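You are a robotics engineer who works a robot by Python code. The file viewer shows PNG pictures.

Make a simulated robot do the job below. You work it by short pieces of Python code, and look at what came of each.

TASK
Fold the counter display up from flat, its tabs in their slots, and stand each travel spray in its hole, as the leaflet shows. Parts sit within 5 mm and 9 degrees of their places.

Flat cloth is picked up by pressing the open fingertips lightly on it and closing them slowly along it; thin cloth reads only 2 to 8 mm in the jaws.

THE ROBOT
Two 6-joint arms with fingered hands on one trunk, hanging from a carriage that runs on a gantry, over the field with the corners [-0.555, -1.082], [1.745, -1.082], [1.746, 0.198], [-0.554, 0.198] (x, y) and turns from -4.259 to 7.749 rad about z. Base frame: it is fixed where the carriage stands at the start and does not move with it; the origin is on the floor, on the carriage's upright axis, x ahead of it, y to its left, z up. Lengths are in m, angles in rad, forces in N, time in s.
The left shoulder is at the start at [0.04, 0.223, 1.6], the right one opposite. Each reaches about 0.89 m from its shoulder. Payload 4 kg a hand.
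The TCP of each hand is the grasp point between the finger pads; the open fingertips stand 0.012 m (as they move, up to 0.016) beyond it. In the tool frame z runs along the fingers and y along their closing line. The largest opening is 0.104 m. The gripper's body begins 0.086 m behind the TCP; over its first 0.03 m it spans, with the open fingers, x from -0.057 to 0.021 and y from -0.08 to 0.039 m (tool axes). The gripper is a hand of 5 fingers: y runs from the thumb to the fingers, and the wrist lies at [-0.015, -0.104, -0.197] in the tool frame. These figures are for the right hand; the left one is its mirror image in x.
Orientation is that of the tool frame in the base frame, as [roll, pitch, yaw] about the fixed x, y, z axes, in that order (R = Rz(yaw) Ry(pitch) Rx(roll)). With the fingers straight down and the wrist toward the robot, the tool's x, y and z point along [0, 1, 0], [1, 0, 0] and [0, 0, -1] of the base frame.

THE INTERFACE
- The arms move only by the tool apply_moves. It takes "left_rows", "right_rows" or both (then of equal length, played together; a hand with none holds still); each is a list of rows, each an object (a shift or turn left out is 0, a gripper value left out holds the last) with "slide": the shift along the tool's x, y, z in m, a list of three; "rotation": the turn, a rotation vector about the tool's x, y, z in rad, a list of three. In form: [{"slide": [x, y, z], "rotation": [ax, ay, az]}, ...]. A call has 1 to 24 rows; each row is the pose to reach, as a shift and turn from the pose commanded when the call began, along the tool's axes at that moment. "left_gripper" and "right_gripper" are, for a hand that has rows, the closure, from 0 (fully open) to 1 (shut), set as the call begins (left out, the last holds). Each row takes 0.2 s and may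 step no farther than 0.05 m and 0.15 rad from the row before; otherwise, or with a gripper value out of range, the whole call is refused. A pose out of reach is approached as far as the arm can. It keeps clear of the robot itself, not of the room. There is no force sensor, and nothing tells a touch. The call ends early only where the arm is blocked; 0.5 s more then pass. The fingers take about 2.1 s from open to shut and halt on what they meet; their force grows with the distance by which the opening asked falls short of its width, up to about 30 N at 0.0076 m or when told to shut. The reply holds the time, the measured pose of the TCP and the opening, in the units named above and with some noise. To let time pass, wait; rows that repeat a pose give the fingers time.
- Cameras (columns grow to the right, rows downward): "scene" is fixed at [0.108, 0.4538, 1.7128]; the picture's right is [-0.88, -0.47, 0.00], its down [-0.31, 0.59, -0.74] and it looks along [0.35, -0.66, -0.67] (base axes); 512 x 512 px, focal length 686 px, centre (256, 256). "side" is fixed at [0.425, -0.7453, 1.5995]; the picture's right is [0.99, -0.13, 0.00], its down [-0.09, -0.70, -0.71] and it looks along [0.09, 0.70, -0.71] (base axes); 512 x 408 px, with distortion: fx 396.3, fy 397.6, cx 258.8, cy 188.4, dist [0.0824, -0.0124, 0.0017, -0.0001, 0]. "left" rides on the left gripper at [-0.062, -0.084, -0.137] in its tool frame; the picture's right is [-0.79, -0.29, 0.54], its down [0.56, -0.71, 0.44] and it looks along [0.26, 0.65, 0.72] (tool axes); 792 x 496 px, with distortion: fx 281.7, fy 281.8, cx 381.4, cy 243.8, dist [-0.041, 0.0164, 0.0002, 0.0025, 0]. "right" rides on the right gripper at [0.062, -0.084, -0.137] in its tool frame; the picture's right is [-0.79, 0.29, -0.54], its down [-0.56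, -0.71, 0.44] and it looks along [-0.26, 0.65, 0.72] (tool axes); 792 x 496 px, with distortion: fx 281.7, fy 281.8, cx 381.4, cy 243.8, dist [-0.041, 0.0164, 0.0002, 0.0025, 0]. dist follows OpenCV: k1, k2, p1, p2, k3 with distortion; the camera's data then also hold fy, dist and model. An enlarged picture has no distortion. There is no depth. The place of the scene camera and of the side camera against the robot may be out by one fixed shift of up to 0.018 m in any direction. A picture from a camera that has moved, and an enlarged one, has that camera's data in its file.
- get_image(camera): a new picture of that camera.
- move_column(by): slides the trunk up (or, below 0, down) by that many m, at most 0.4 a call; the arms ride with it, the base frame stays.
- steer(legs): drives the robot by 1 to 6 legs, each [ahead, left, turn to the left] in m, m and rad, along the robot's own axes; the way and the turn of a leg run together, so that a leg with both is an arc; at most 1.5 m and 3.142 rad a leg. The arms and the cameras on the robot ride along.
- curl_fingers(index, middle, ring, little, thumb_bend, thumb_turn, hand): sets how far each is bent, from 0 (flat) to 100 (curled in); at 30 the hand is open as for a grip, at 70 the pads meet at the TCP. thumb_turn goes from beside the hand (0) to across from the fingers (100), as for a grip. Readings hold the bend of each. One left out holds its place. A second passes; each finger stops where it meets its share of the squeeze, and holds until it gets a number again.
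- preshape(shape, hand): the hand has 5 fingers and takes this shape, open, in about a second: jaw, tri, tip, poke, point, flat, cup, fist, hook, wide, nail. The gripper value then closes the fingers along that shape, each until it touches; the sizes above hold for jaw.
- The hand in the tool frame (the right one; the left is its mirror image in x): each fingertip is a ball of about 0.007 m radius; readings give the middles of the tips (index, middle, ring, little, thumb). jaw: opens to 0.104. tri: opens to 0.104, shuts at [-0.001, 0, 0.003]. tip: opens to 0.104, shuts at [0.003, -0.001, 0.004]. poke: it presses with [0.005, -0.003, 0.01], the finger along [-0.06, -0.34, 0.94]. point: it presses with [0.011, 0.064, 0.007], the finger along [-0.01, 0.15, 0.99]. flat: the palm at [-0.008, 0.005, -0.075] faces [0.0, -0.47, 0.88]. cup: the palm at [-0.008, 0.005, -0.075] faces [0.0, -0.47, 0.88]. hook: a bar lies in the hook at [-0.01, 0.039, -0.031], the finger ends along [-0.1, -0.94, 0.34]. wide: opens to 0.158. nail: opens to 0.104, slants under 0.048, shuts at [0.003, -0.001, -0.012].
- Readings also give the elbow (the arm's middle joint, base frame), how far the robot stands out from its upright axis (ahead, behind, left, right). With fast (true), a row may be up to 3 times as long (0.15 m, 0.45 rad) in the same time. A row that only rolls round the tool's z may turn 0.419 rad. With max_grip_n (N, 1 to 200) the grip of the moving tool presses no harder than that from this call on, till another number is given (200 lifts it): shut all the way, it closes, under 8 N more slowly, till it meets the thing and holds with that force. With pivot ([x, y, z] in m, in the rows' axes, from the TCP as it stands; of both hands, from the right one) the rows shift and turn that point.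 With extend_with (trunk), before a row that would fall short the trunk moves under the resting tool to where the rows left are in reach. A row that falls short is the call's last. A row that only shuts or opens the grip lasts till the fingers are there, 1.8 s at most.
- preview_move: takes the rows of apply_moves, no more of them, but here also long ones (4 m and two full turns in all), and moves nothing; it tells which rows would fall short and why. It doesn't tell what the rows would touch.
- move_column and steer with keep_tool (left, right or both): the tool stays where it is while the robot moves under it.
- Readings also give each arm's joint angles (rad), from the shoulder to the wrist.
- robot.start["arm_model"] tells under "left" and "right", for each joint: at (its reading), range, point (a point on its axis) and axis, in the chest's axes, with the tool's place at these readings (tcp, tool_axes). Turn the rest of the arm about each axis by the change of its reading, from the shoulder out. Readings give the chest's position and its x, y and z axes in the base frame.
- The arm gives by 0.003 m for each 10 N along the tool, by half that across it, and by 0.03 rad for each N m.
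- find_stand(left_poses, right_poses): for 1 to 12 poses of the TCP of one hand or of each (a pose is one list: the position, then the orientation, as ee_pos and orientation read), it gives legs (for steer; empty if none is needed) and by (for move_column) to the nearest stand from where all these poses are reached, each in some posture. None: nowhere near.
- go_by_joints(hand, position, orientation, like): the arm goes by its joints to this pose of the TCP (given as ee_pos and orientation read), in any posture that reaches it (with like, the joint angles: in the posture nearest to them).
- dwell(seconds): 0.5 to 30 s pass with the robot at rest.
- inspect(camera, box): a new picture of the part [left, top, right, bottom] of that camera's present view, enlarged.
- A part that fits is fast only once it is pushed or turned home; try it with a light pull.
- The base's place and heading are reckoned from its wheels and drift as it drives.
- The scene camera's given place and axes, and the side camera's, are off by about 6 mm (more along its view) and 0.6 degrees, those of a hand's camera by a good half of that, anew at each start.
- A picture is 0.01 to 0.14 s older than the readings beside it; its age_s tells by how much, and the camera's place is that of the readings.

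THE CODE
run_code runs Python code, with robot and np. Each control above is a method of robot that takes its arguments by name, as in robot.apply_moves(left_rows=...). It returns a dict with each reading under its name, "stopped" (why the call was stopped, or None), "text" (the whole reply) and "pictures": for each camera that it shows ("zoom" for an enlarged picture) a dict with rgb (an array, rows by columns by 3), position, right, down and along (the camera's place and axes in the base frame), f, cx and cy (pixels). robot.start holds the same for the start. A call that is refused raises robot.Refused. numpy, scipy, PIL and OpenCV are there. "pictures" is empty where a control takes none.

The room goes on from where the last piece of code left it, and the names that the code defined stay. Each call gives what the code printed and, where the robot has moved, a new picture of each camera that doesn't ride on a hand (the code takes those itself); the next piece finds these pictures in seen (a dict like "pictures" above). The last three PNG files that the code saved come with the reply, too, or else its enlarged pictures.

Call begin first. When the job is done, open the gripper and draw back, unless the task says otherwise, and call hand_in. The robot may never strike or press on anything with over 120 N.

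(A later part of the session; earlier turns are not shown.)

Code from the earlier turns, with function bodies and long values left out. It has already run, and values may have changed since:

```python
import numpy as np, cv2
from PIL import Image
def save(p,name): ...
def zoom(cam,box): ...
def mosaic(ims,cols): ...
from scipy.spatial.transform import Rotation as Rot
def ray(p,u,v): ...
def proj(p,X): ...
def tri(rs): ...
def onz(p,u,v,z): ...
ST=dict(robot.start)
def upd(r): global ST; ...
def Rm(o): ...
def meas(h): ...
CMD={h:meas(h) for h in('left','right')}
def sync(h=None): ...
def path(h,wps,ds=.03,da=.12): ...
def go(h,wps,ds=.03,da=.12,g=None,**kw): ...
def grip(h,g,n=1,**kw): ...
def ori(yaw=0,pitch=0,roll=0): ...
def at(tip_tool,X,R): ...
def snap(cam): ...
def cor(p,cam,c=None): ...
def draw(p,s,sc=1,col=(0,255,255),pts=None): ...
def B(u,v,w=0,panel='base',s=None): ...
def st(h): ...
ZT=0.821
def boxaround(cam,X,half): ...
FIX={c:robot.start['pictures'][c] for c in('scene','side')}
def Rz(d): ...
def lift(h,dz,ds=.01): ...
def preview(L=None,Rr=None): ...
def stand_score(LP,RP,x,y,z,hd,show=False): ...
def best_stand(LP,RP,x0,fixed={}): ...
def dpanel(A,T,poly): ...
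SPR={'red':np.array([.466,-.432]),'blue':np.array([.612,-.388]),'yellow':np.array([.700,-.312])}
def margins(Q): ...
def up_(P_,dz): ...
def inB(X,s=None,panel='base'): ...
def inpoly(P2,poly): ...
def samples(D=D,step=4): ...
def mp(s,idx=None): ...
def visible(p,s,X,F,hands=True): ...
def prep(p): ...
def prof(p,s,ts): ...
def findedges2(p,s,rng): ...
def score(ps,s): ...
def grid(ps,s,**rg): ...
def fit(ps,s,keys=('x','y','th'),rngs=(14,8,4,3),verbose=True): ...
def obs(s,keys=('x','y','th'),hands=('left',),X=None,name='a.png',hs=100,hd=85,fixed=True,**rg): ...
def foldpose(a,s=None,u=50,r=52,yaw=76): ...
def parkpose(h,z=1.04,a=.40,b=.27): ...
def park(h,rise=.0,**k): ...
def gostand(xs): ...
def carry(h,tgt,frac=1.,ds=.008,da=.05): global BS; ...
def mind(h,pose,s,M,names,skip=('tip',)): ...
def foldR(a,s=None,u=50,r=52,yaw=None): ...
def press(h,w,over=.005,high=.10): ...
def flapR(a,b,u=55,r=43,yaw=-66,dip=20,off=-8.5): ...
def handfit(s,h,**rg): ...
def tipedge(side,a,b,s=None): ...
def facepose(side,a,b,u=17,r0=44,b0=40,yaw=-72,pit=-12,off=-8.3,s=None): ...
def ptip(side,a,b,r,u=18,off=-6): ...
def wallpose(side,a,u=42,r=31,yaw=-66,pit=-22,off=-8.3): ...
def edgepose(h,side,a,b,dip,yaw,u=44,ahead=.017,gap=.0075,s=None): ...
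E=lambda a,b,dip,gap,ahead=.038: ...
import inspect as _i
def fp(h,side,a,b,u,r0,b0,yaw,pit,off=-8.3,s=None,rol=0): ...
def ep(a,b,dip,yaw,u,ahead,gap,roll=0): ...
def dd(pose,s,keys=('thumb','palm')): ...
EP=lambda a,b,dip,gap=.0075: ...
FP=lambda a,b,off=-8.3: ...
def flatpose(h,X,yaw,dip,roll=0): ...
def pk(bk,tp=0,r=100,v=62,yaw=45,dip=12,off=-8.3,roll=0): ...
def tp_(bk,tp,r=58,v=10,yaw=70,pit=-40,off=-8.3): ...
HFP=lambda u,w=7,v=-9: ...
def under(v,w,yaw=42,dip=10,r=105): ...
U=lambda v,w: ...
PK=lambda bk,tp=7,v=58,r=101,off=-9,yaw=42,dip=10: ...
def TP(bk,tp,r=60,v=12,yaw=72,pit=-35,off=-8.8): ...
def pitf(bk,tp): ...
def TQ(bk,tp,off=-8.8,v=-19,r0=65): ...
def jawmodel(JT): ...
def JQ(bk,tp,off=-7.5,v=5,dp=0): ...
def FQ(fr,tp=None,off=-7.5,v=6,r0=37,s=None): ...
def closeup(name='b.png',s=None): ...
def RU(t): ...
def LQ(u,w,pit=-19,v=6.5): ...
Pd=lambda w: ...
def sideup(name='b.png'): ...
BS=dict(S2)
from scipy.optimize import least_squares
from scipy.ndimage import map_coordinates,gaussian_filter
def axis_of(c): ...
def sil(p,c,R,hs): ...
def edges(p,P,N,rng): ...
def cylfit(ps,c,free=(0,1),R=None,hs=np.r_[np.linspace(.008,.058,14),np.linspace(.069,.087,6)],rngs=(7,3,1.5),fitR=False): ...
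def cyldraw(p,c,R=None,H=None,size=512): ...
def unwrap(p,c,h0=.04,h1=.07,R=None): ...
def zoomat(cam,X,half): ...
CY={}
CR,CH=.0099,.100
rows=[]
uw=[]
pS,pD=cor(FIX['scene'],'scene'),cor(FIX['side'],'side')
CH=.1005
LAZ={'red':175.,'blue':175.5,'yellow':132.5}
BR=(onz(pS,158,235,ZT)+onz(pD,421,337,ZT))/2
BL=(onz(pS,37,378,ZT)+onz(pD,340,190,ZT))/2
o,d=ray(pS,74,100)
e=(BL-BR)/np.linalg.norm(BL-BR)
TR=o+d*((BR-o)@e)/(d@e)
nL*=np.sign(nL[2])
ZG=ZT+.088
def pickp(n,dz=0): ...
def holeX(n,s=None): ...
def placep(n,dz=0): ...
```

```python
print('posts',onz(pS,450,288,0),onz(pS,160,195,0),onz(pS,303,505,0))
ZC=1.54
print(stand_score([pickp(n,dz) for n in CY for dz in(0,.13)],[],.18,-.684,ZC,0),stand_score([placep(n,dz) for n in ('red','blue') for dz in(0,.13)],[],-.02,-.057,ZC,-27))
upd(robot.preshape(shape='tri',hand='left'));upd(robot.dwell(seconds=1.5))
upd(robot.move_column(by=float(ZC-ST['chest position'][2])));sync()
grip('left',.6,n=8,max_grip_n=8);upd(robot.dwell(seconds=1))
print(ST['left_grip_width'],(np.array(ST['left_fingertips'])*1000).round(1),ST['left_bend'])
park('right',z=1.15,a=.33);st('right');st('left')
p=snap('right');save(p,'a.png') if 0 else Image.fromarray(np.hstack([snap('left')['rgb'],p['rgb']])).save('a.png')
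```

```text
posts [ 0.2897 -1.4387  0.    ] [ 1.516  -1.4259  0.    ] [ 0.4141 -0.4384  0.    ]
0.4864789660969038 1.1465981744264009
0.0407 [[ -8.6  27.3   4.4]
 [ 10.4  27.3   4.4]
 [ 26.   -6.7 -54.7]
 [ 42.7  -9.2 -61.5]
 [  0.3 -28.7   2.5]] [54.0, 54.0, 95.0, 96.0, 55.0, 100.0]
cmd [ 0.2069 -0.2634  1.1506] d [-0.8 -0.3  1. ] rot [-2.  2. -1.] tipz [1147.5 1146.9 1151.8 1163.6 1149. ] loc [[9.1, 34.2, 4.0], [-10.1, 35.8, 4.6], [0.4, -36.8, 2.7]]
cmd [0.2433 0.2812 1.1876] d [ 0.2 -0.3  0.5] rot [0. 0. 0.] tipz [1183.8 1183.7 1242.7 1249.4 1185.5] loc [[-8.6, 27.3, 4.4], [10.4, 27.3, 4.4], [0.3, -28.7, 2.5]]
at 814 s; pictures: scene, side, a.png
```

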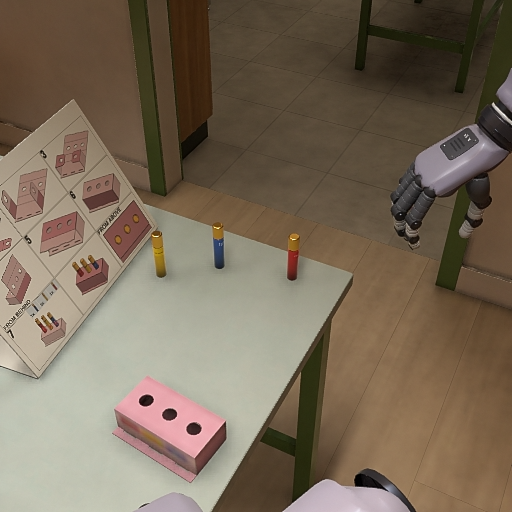

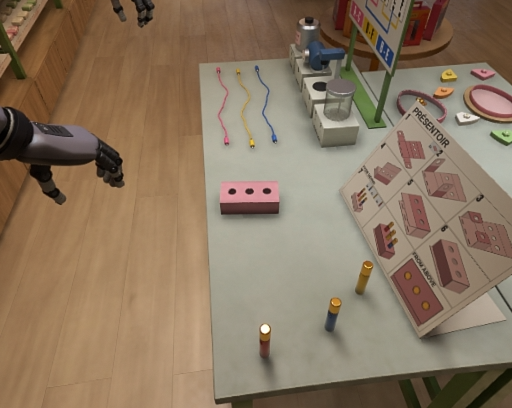

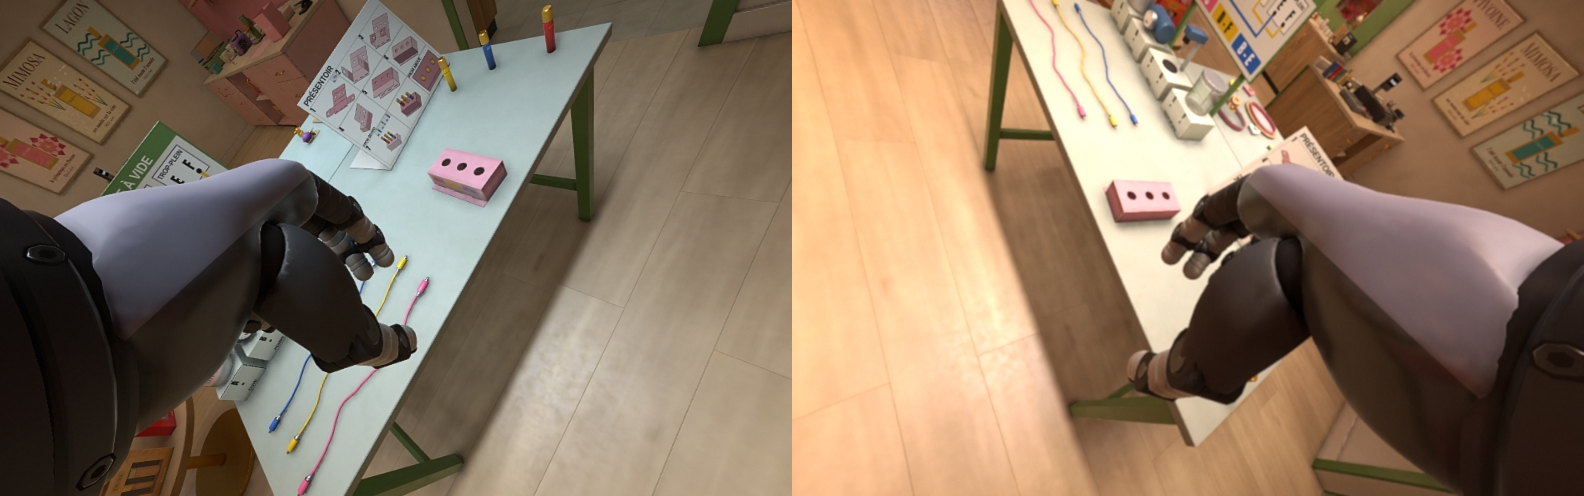

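```python
TT=np.array(ST['left_fingertips'])
gostand([.195,-.684,1.56,0])
n='blue'
go('left',[pickp(n,.14),pickp(n,.05)],free=True);st('left');print(ST['left_joint angles'])
def spics(X,cams=('scene','side','left'),hs=dict(scene=42,side=36,left=130,right=110)): return [zoomat(c,X,hs[c]) for c in cams]
def sshow(pp,cs,name='a.png'): Image.fromarray(np.hstack([cyldraw(p,cs,size=600) for p in pp])).save(name)
pp=spics(CY[n][:3]+[0,0,.06]);c,_=cylfit(pp,CY[n],rngs=(3,2,1.5));sshow(pp,c)
c2,_=cylfit(pp[2:],CY[n],rngs=(3,2,1.5))
Image.fromarray(unwrap(pp[2],c,.045,.075)).save('b.png')
```

```text
robot [0.1984, -0.6837, -0.004] [0.1994, -0.681, 1.5561] [1.0, -0.0003, -0.0001] 
cmd [ 0.6139 -0.39    0.9592] d [0.2 0.5 0.5] rot [ 0. -3. -4.] tipz [ 955.7  955.4 1014.4 1021.2  957.1] loc [[-8.3, 26.3, 4.1], [10.4, 27.3, 4.4], [0.3, -28.7, 2.5]]
[-0.19, 0.091, 0.0, 1.681, 0.147, -0.843, -0.094]
cyl [ 0.6138 -0.3897  0.821   0.      0.    ] R 9.9 n [39, 38, 40] med 0.27
cyl [ 0.6119 -0.3904  0.821   0.      0.    ] R 9.9 n [40] med 0.09
at 823 s; pictures: scene, side, a.png, b.png
```

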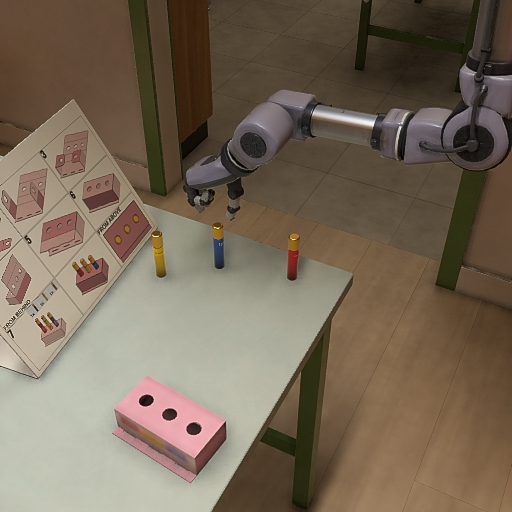

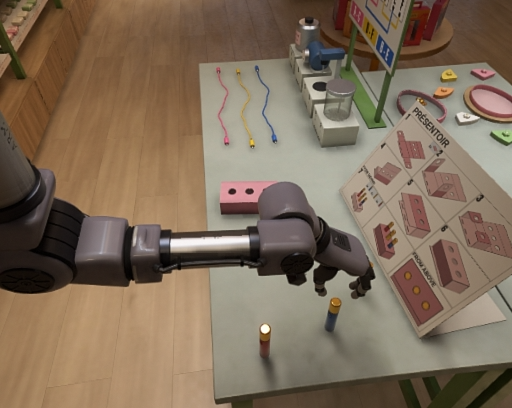

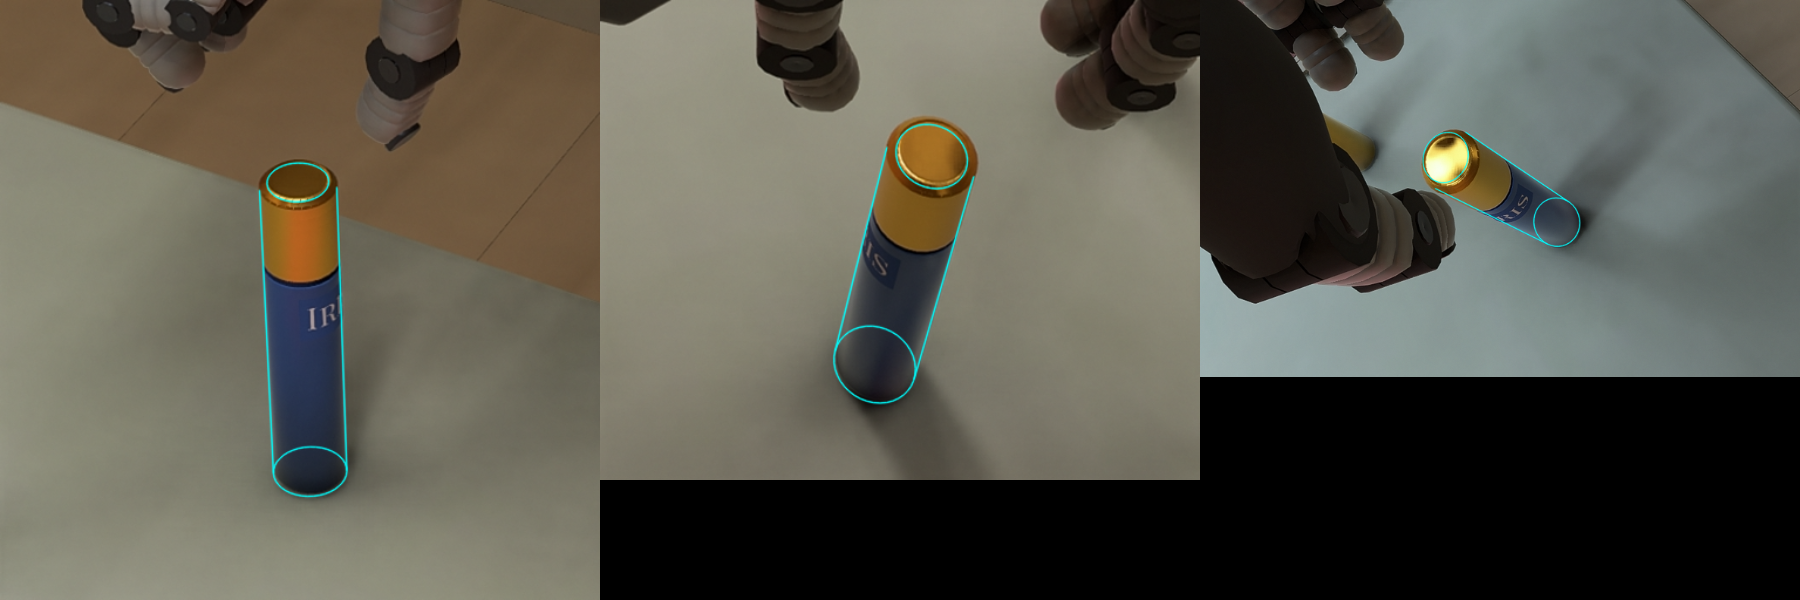

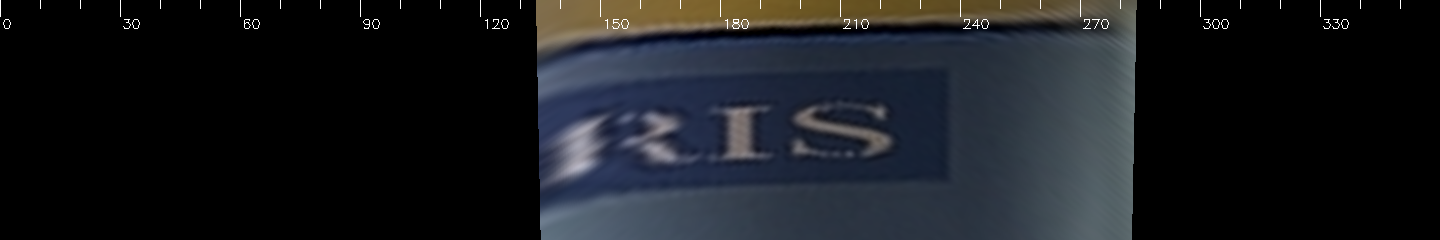

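```python
CY[n]=c
def pickp(n,dz=0): return at([.0009,.0003,0],np.r_[CY[n][:2],ZG+dz],ori(LAZ[n]-180,0))
go('left',[pickp(n,.025),pickp(n,0)],ds=.006,free=True);st('left')
grip('left',.75,n=4,max_grip_n=8);upd(robot.dwell(seconds=.5));print(ST['left_grip_width'])
grip('left',1,n=6,max_grip_n=8);upd(robot.dwell(seconds=1));print(ST['left_grip_width'],(np.array(ST['left_fingertips'])*1000).round(1))
GP=meas('left');HS=np.r_[np.linspace(.006,.070,18)]
pp=spics(CY[n][:3]+[0,0,.06]);c0,_=cylfit(pp,CY[n],free=(0,1,3,4),hs=HS,rngs=(3,2,1.5));sshow(pp,c0,'b.png')
lift('left',.02,ds=.005);st('left')
pp=spics(CY[n][:3]+[0,0,.07]);c1,_=cylfit(pp,c0+[0,0,.02,0,0],free=(0,1,3,4),hs=HS,rngs=(3,2,1.5));sshow(pp,c1)
```

```text
cmd [ 0.613  -0.3908  0.9088] d [-0.9 -0.5 -0.5] rot [ 0. -3. -4.] tipz [904.3 904.  963.  969.8 905.7] loc [[-8.3, 26.3, 4.1], [10.4, 27.3, 4.4], [0.3, -28.7, 2.5]]
0.0253
0.0116 [[ -6.4  12.6   4.7]
 [ 10.   12.7   2.4]
 [ 27.4  -4.6 -65.5]
 [ 42.8  -6.4 -69.4]
 [  0.  -15.6   2.7]]
cyl [ 0.6125 -0.3881  0.821  -0.0092 -0.0114] R 9.9 n [35, 33, 34] med 0.23
cmd [ 0.613  -0.3908  0.9288] d [-1.2  0.5 -0.5] rot [ 0. -3. -4.] tipz [923.6 926.  993.8 997.7 925.5] loc [[-6.4, 12.6, 4.7], [10.0, 12.7, 2.4], [0.0, -15.6, 2.7]]
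cyl [ 0.6122 -0.3851  0.841  -0.0053 -0.0416] R 9.9 n [36, 33, 33] med 0.22
at 832 s; pictures: scene, side, b.png, a.png
```

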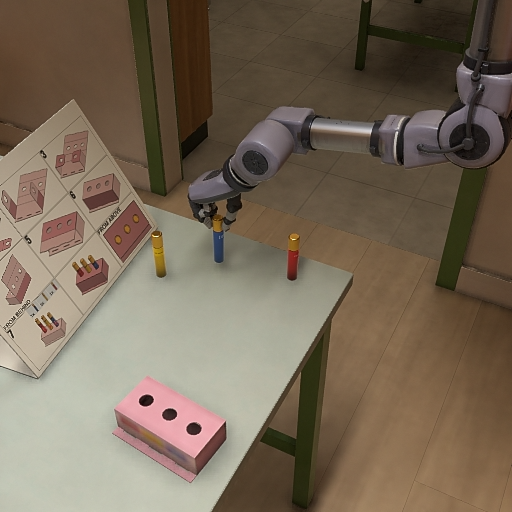

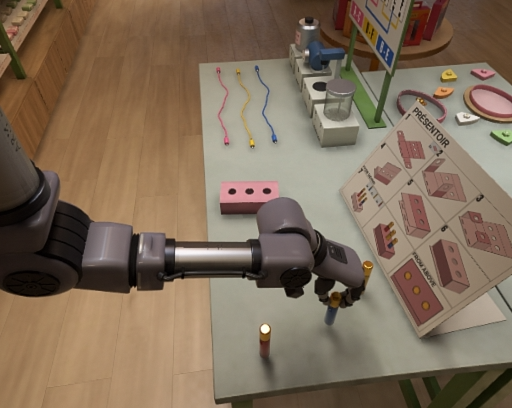

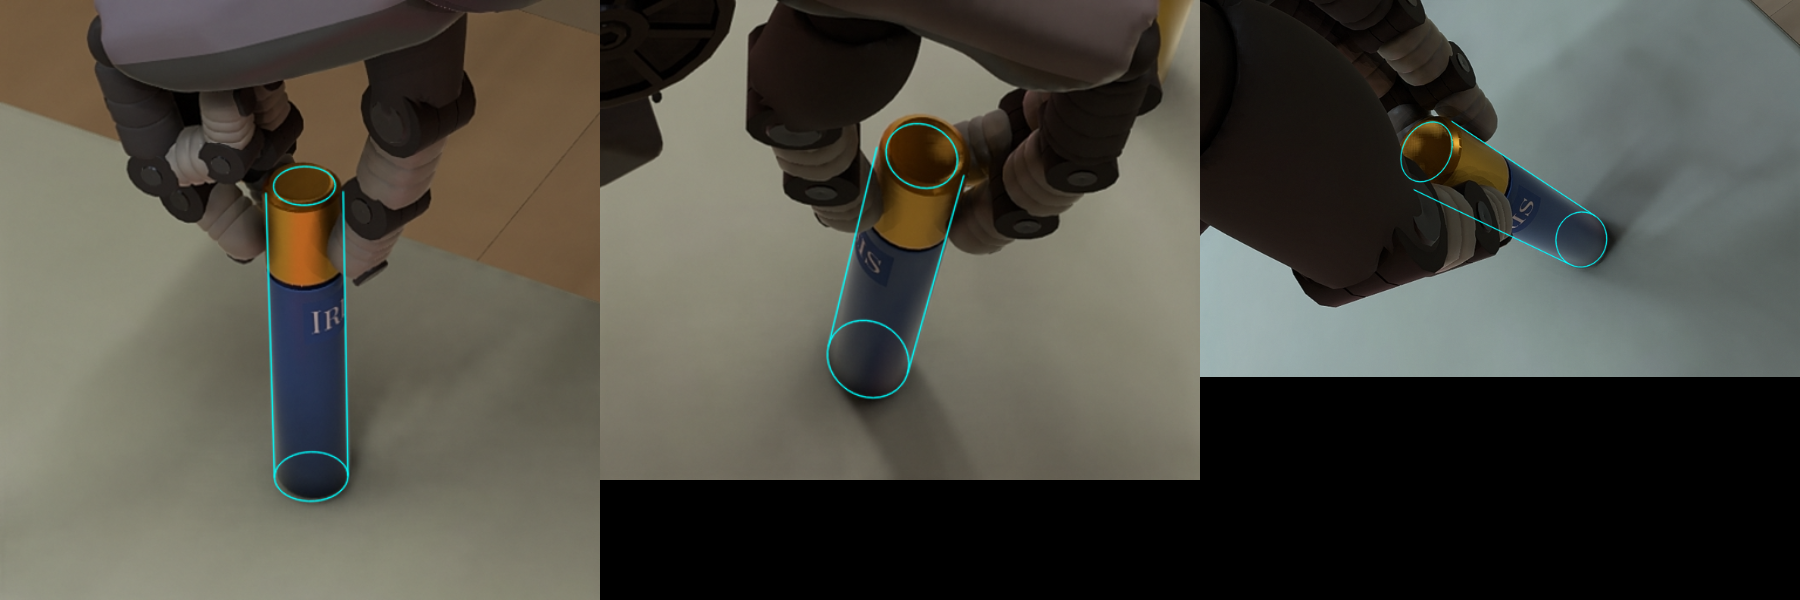

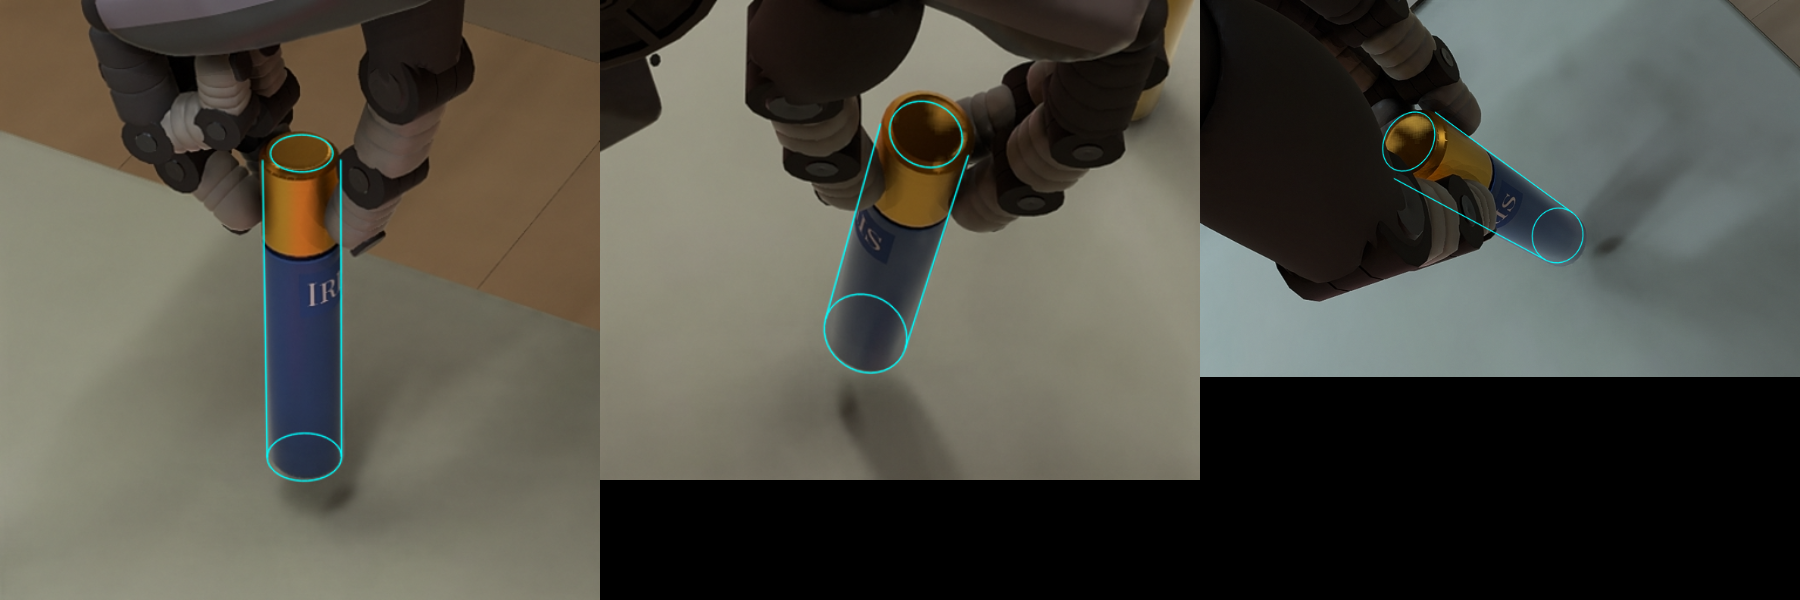

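```python
def inhand(c,pose):
    return (pose[1].T@(np.array(c[:3])-pose[0]),pose[1].T@axis_of(c))
def fromhand(ih,pose):
    b=pose[0]+pose[1]@ih[0];a=pose[1]@ih[1];return np.r_[b,a[:2]/a[2]]
IH=inhand(c1,meas('left'));print(IH)
lift('left',.12,ds=.02)
gostand([-.027,-.057,1.56,-27]);st('left');print(ST['left_grip_width'])
def spraypose(X,yaw,ih=None):
    "hand pose that puts the held spray upright with its bottom at X"
    ih=IH if ih is None else ih;R=ori(yaw,0);a=R@ih[1];w=np.cross(a,[0,0,1.]);R=Rot.from_rotvec(w/max(np.linalg.norm(w),1e-9)*np.arcsin(np.linalg.norm(w))).as_matrix()@R
    return at(ih[0],X,R)
YP=BS['th']-180
T=spraypose(holeX(n)+[0,0,.05],YP)
print(T[0],preview(path('left',[up_(T,.04),T,up_(T,-.1)],.04,.15),None)[:200])
for X,yaw in (((.30,-.12,.95),20),((.32,-.16,.95),30),((.34,-.20,.95),35)):
    print(X,yaw,preview(None,path('right',[(np.array(X),ori(yaw,-10))],.04,.15))[:160])
```

```text
(array([ 0.0052, -0.0003,  0.0873]), array([-0.0409,  0.0018, -0.9992]))
robot [-0.0309, -0.0545, -0.474] [-0.0295, -0.0556, 1.557] [0.8904, -0.4551, 0.0] 
cmd [0.4724 0.0158 1.0492] d [0. 0. 0.] rot [0. 0. 0.] tipz [1044.2 1045.  1114.6 1118.5 1046. ] loc [[-5.4, 12.1, 5.0], [10.0, 13.0, 4.1], [0.9, -15.0, 3.2]]
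0.0107
[ 0.4456 -0.0247  1.0054] every row is in reach
left fingertips at the last pose, as now bent (base frame): [[0.437, -0.036, 0.901], [0.452, -0.039, 0.901], [0.474, -0.024, 0.97], [0.49, -0.023, 0.974], [0.447, -0.01, 0.902]]
(0.3, -0.12, 0.95) 20 right hand would fall short: row 4, 5, 6, 7, 8, 9, 10, 11 (row 4: the arm would meet the robot's body; short by 0.036 m and 0.017 rad; no clear posture reaches 
(0.32, -0.16, 0.95) 30 right hand would fall short: row 4, 5, 6, 7, 8, 9, 10, 11 (row 4: the arm would meet the robot's body; short by 0.01 m and 0.017 rad; no clear posture reaches t
(0.34, -0.2, 0.95) 35 right hand would fall short: row 5, 6, 7, 8, 9, 10 (row 5: the arm would meet the robot's body; short by 0.034 m and 0.052 rad; another posture of the arm reach
at 839 s; pictures: scene, side
```

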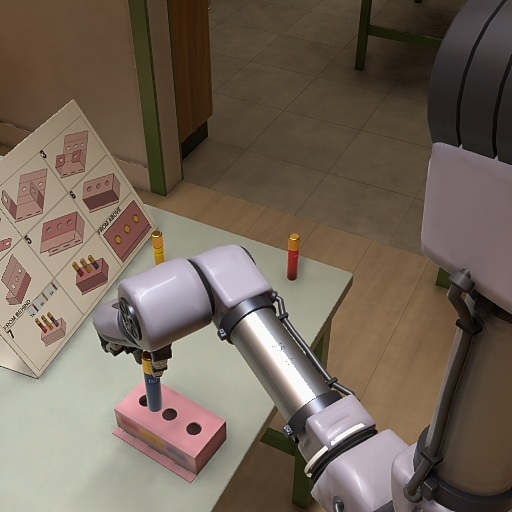

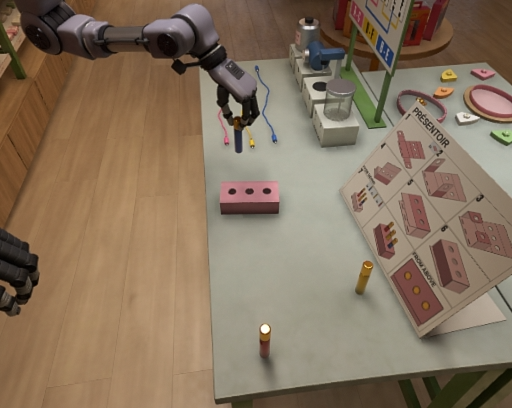

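```python
for X,yaw in (((.24,-.26,.95),45),((.22,-.30,.95),35),((.22,-.36,.95),30),((.20,-.40,.95),25)):
    t=preview(None,path('right',[(np.array(X),ori(yaw,-12))],.04,.15));print(X,yaw,t[:100])
    if t.startswith('every'): RV=(np.array(X),ori(yaw,-12));break
go('right',[RV],free=True)
T=spraypose(holeX(n)+[0,0,.03],YP)
go('left',[up_(T,.05)],free=True);go('left',[T],ds=.01,free=True);st('left')
cams=('scene','side','left','right');HSZ=dict(scene=60,side=52,left=150,right=75)
pp=spics(holeX(n)+[0,0,.035],cams,HSZ)
c=fromhand(IH,meas('left'));print(c)
c1,_=cylfit(pp,c,free=(0,1,3,4),hs=HS,rngs=(4,2,1.5))
Image.fromarray(mosaic([draw(dict(p,rgb=cyldraw(p,c1,size=max(p['rgb'].shape))[:p['rgb'].shape[0],:p['rgb'].shape[1]]),BS,1.25 if p['rgb'].shape[1]<600 else 1) for p in pp],2)).save('a.png')
```

```text
(0.24, -0.26, 0.95) 45 every row is in reach
right fingertips at the last pose, as now bent (base frame): [[0.258, -0.23, 0
cmd [ 0.4451 -0.0245  0.9856] d [-0.8  0.5  0.4] rot [ 0.  1. -3.] tipz [ 981.8  981.4 1050.3 1053.5  983.3] loc [[-5.8, 11.8, 4.5], [10.4, 12.6, 4.2], [0.0, -15.8, 2.7]]
[ 0.4457 -0.024   0.8986  0.0021 -0.0004]
cyl [ 0.4445 -0.0238  0.8986  0.0268 -0.0029] R 9.9 n [28, 31, 30, 36] med 0.23
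at 845 s; pictures: scene, side, a.png
```

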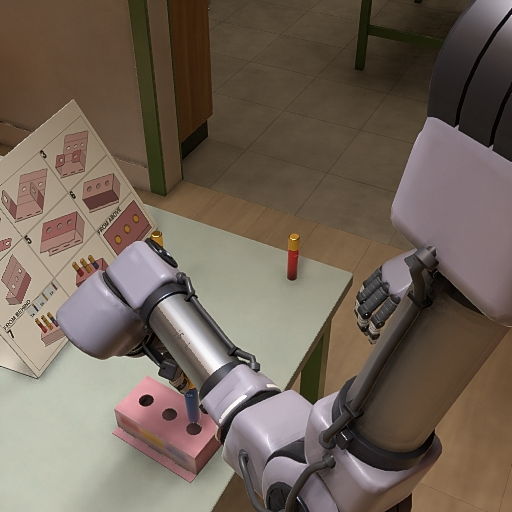

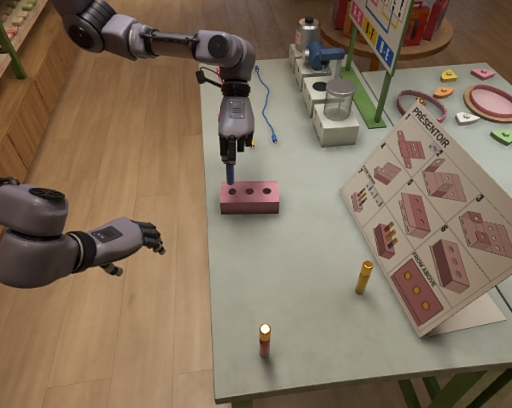

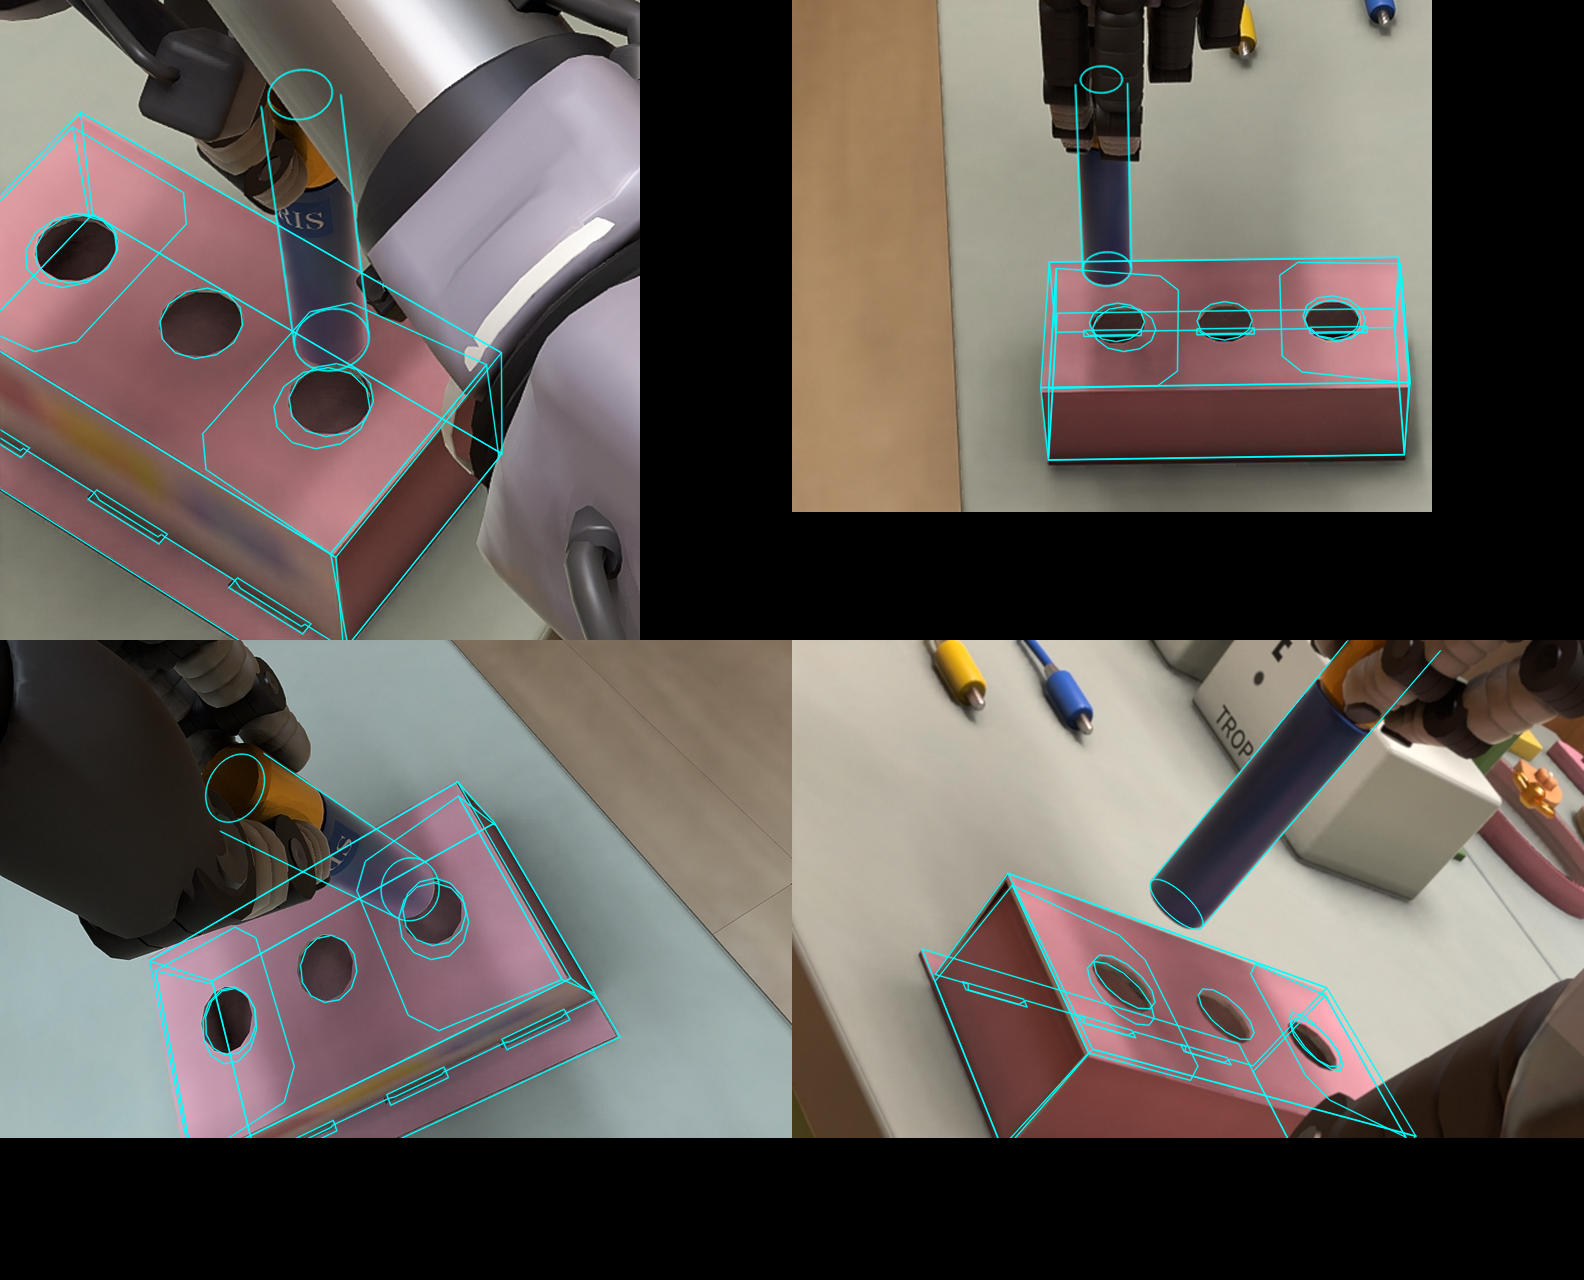

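```python
BS=fit(pp,BS,('x','y','th'),(3,2))
def avgpose(h,n=4):
    P=[];R=[]
    for i in range(n): upd(robot.dwell(seconds=.5));p,r=meas(h);P.append(p);R.append(r)
    return np.mean(P,0),Rot.from_matrix(np.array(R)).mean().as_matrix()
def aim(c,X):
    "rigid correction of the commanded pose that takes the measured spray c to upright with its foot at X"
    a=axis_of(c);w=np.cross(a,[0,0,1.]);D=Rot.from_rotvec(w).as_matrix();p,R=CMD['left']
    return (np.array(X)+D@(p-np.array(c[:3])),D@R)
def measure(c,name='a.png',hs=HS,X=None):
    pp=spics(holeX(n)+[0,0,.025] if X is None else X,cams,HSZ);c1,_=cylfit(pp,c,free=(0,1,3,4),hs=hs,rngs=(3,2,1.2))
    h=holeX(n);a=axis_of(c1);foot=c1[:3];ax=c1[:3]+a*(h[2]-c1[2])/a[2]
    print('foot-hole mm',((foot-h)*1000).round(1),'axis at top plane',((ax-h)[:2]*1000).round(1),'tilt deg',np.degrees(c1[3:]).round(1))
    if name: Image.fromarray(mosaic([draw(dict(p,rgb=cyldraw(p,c1,size=max(p['rgb'].shape))[:p['rgb'].shape[0],:p['rgb'].shape[1]]),BS,1.25 if p['rgb'].shape[1]<600 else 1) for p in pp],2)).save(name)
    return c1,pp
VOFF={'blue':-.0005,'yellow':0,'red':0}
def tgtX(n): return holeX(n)+Rz(BS['th'])@np.array([0,VOFF[n],0])
go('left',[aim(c1,tgtX(n)+[0,0,.005])],ds=.005);upd(robot.dwell(seconds=.5));st('left')
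HSZ=dict(scene=42,side=36,left=110,right=55)
c2,pp=measure(np.r_[tgtX(n)+[0,0,.005],0,0])
```

```text
{'x': 0.4884, 'y': -0.0655, 'z': 0.8223, 'th': 84.0, 'wL': 93.9, 'fL': 89.2, 'wR': 88.9, 'fR': 85.4, 'back': 87.9, 'top': 93.2, 'front': 88.0} n [174, 257, 189, 184] med 1.35
cmd [ 0.4461 -0.0257  0.9601] d [ 1.5 -1.2  0.1] rot [-3. -1.  7.] tipz [ 957.   955.9 1025.3 1029.   957.7] loc [[-6.2, 11.1, 3.3], [10.4, 12.6, 4.2], [1.0, -15.8, 2.4]]
cyl [ 0.4495 -0.0256  0.873  -0.0001 -0.0052] R 9.9 n [32, 29, 33, 36] med 0.16
foot-hole mm [ 2.1 -0.4  5. ] axis at top plane [ 2.1 -0.3] tilt deg [-0.  -0.3]
at 847 s; pictures: scene, side, a.png
```

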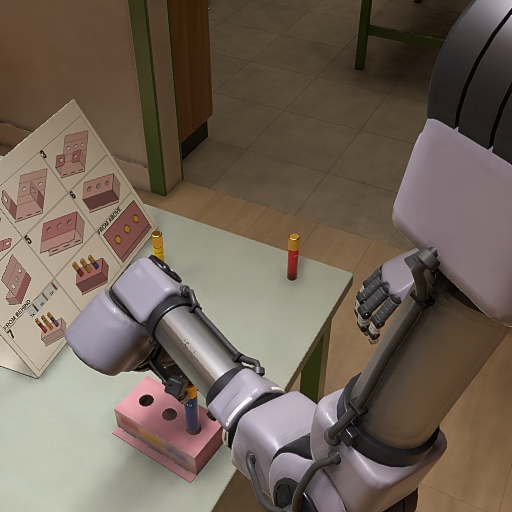

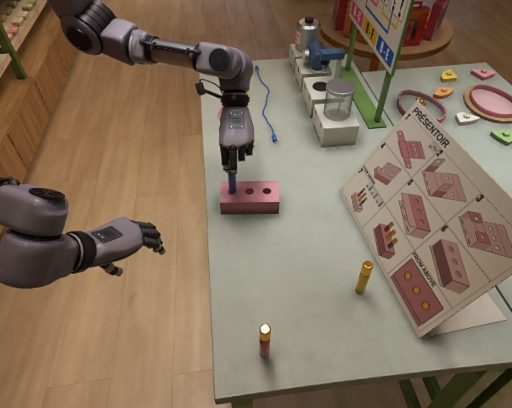

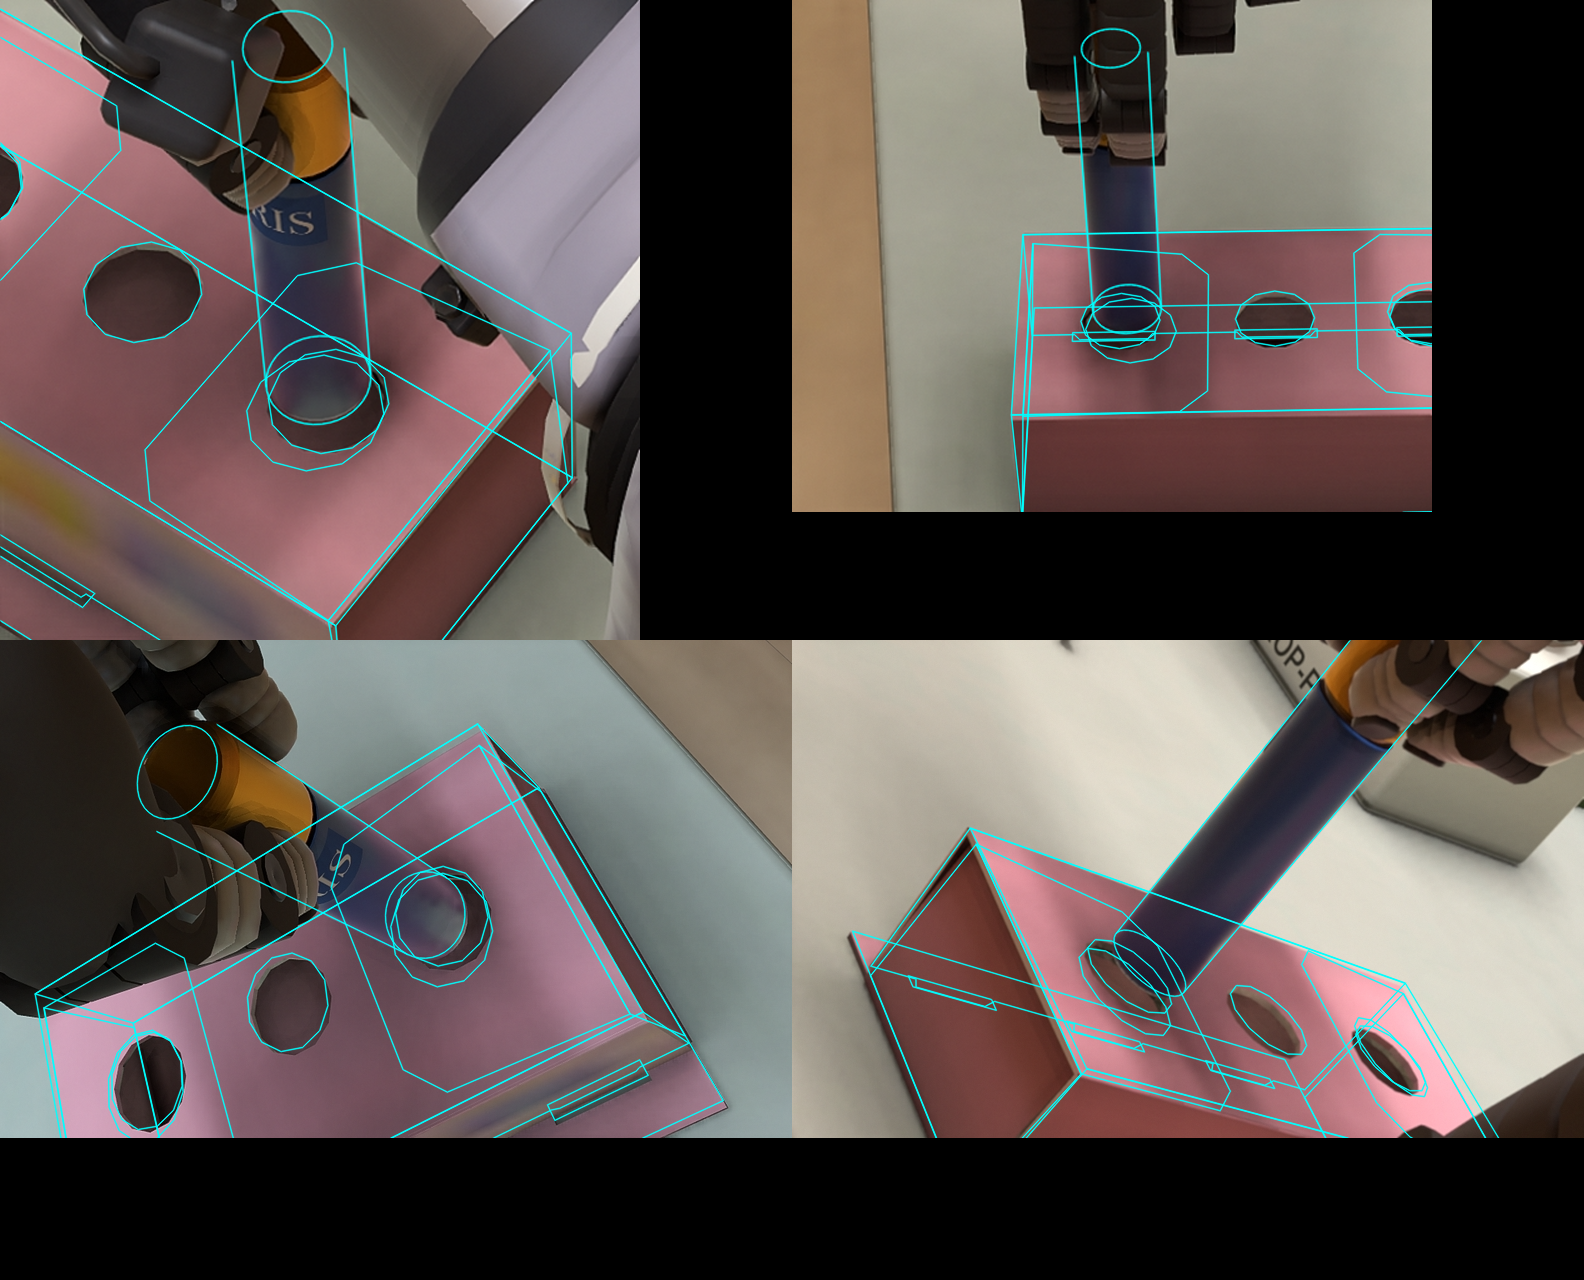

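```python
def shift(d,ds=.002): c=CMD['left'];go('left',[(c[0]+np.array(d),c[1])],ds=ds)
e=tgtX(n)+[0,0,.003]-c2[:3];shift(e);upd(robot.dwell(seconds=.5))
c3,pp=measure(np.r_[tgtX(n)+[0,0,.003],0,0],name=None)
e=(tgtX(n)-c3[:3])[:2];print(e)
if np.linalg.norm(e)<.0012:
    shift([e[0]*.6,e[1]*.6,-.002]);shift([0,0,-.008],ds=.0015);upd(robot.dwell(seconds=.5));st('left')
    c4,pp=measure(np.r_[tgtX(n)+[0,0,-.007],0,0],hs=np.linspace(.014,.070,16))
    print(fit(pp,BS,('x','y','th'),(3,2),verbose=False))
```

```text
cyl [ 0.4483 -0.0253  0.871  -0.0122 -0.0007] R 9.9 n [31, 30, 31, 36] med 0.16
foot-hole mm [ 0.9 -0.1  3. ] axis at top plane [ 1.  -0.1] tilt deg [-0.7 -0. ]
[-0.0004  0.0001]
cmd [ 0.4442 -0.0253  0.9481] d [ 0.1 -1.8  0. ] rot [-3. -1.  7.] tipz [ 944.9  945.  1013.2 1016.9  944.3] loc [[-6.2, 11.1, 3.3], [9.5, 13.5, 3.0], [-0.7, -15.8, 3.7]]
cyl [ 0.4484 -0.0256  0.861  -0.0158 -0.0025] R 9.9 n [28, 27, 27, 32] med 0.25
foot-hole mm [ 1.  -0.4 -7. ] axis at top plane [ 0.9 -0.4] tilt deg [-0.9 -0.1]
{'x': 0.48790193333029885, 'y': -0.06512410436459809, 'z': 0.8223, 'th': 83.6940135099073, 'wL': 93.88496632407184, 'fL': 89.2304142732712, 'rol': 0, 'pit': 0, 'wR': 88.9058093177708, 'fR': 85.39071927762964, 'back': 87.92632820918624, 'top': 93.24106169077669, 'front': 88.03916727598472}
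at 851 s; pictures: scene, side, a.png
```

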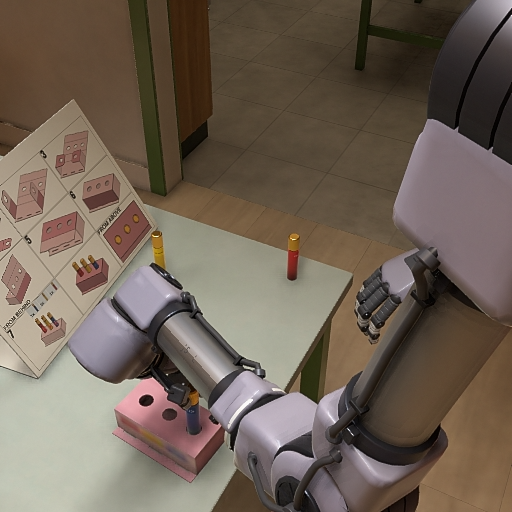

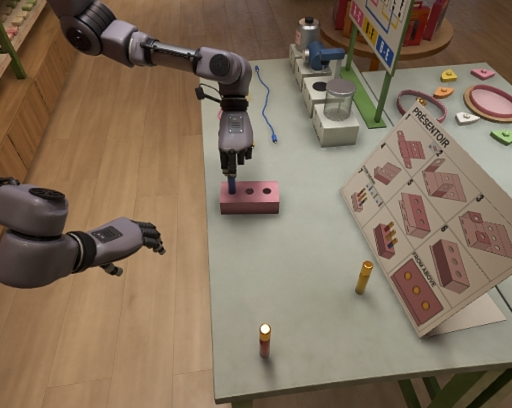

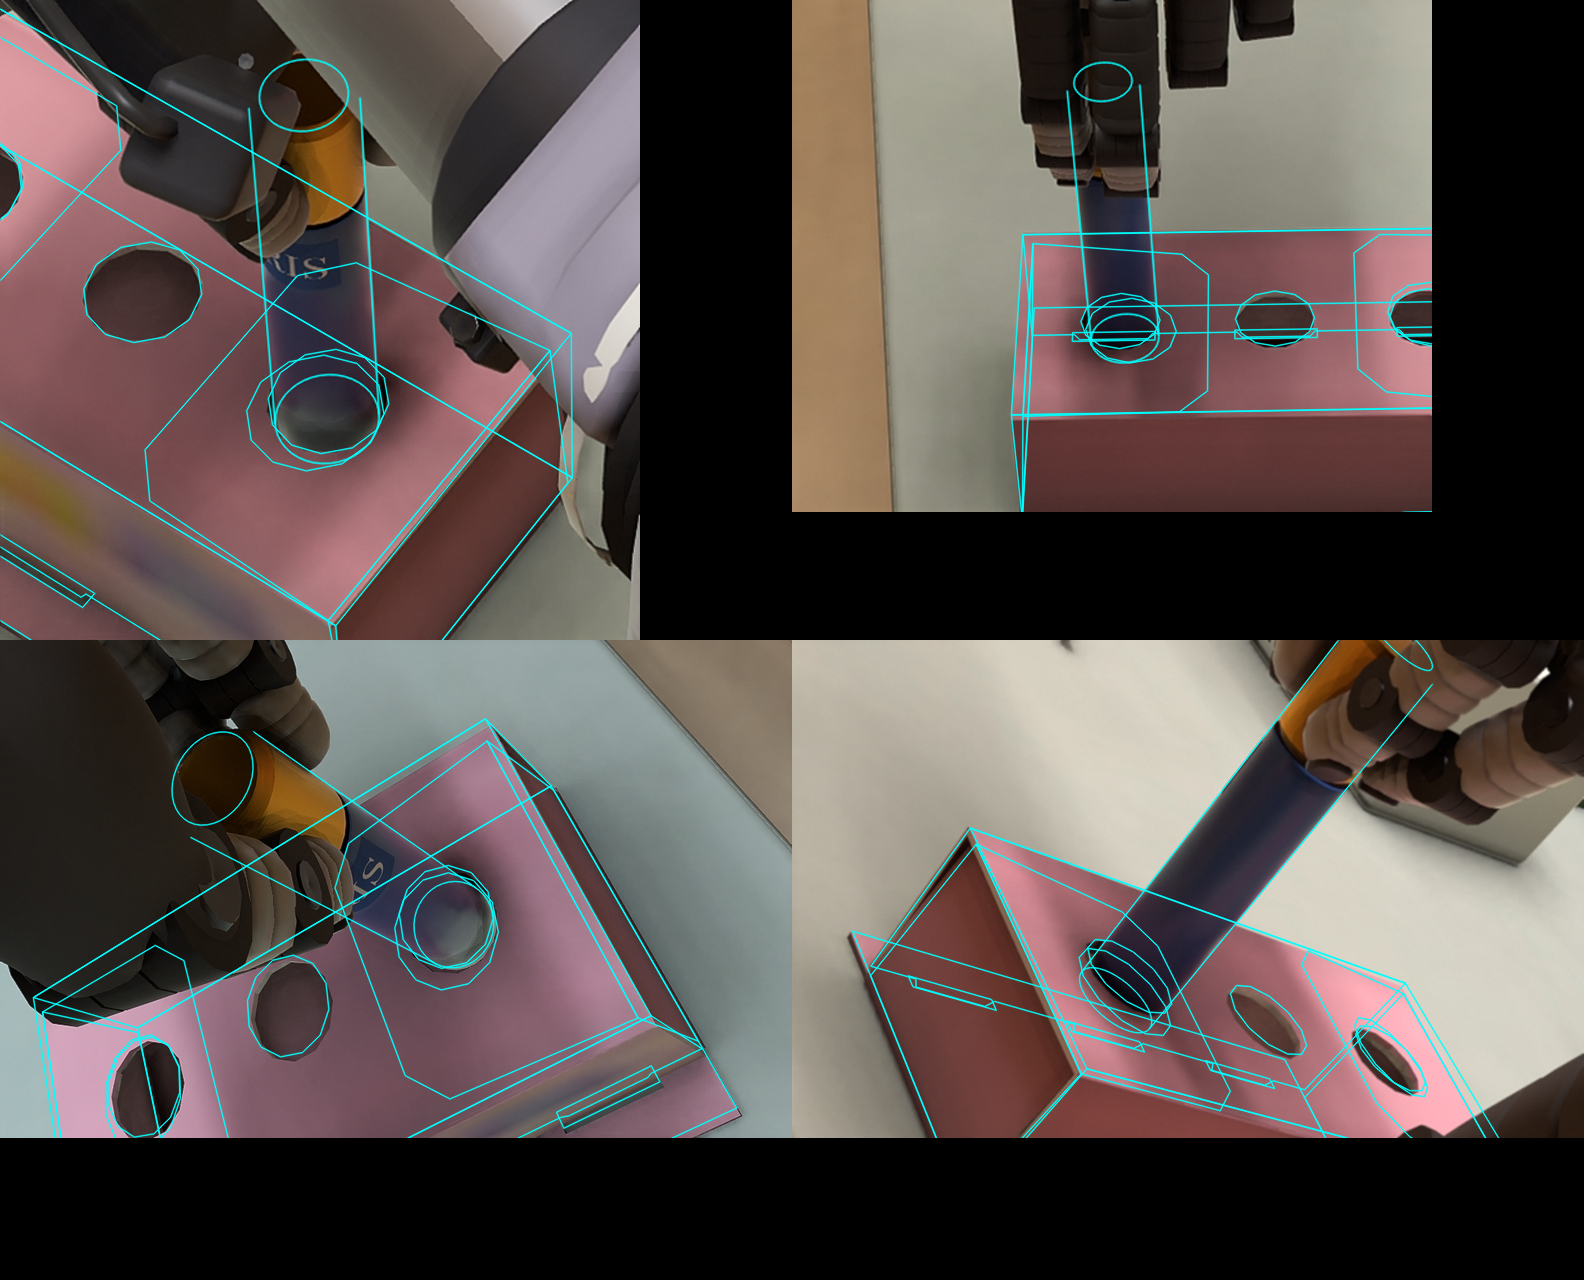

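```python
shift([.0002,.0002,-.035],ds=.003);upd(robot.dwell(seconds=.5));st('left')
HL=np.linspace(.048,.072,12)
c5,pp=measure(np.r_[c4[:3]+[0,0,-.035],c4[3:]],hs=np.r_[np.linspace(.045,.072,14),np.linspace(.078,.096,6)])
print(fit(pp,BS,('x','y','th'),(3,2),verbose=False))
```

```text
cmd [ 0.4444 -0.0251  0.9131] d [ 0.1 -1.3 -1. ] rot [-3. -1.  7.] tipz [908.9 909.  977.2 980.9 908.3] loc [[-6.2, 11.1, 3.3], [9.5, 13.5, 3.0], [-0.7, -15.8, 3.7]]
cyl [ 0.4479 -0.0252  0.826  -0.0139 -0.0046] R 9.9 n [23, 12, 29, 34] med 0.22
foot-hole mm [  0.5   0.  -42. ] axis at top plane [-0.1 -0.1] tilt deg [-0.8 -0.3]
{'x': 0.4875925178860394, 'y': -0.0652123080308376, 'z': 0.8223, 'th': 83.89589452608975, 'wL': 93.88496632407184, 'fL': 89.2304142732712, 'rol': 0, 'pit': 0, 'wR': 88.9058093177708, 'fR': 85.39071927762964, 'back': 87.92632820918624, 'top': 93.24106169077669, 'front': 88.03916727598472}
at 855 s; pictures: scene, side, a.png
```

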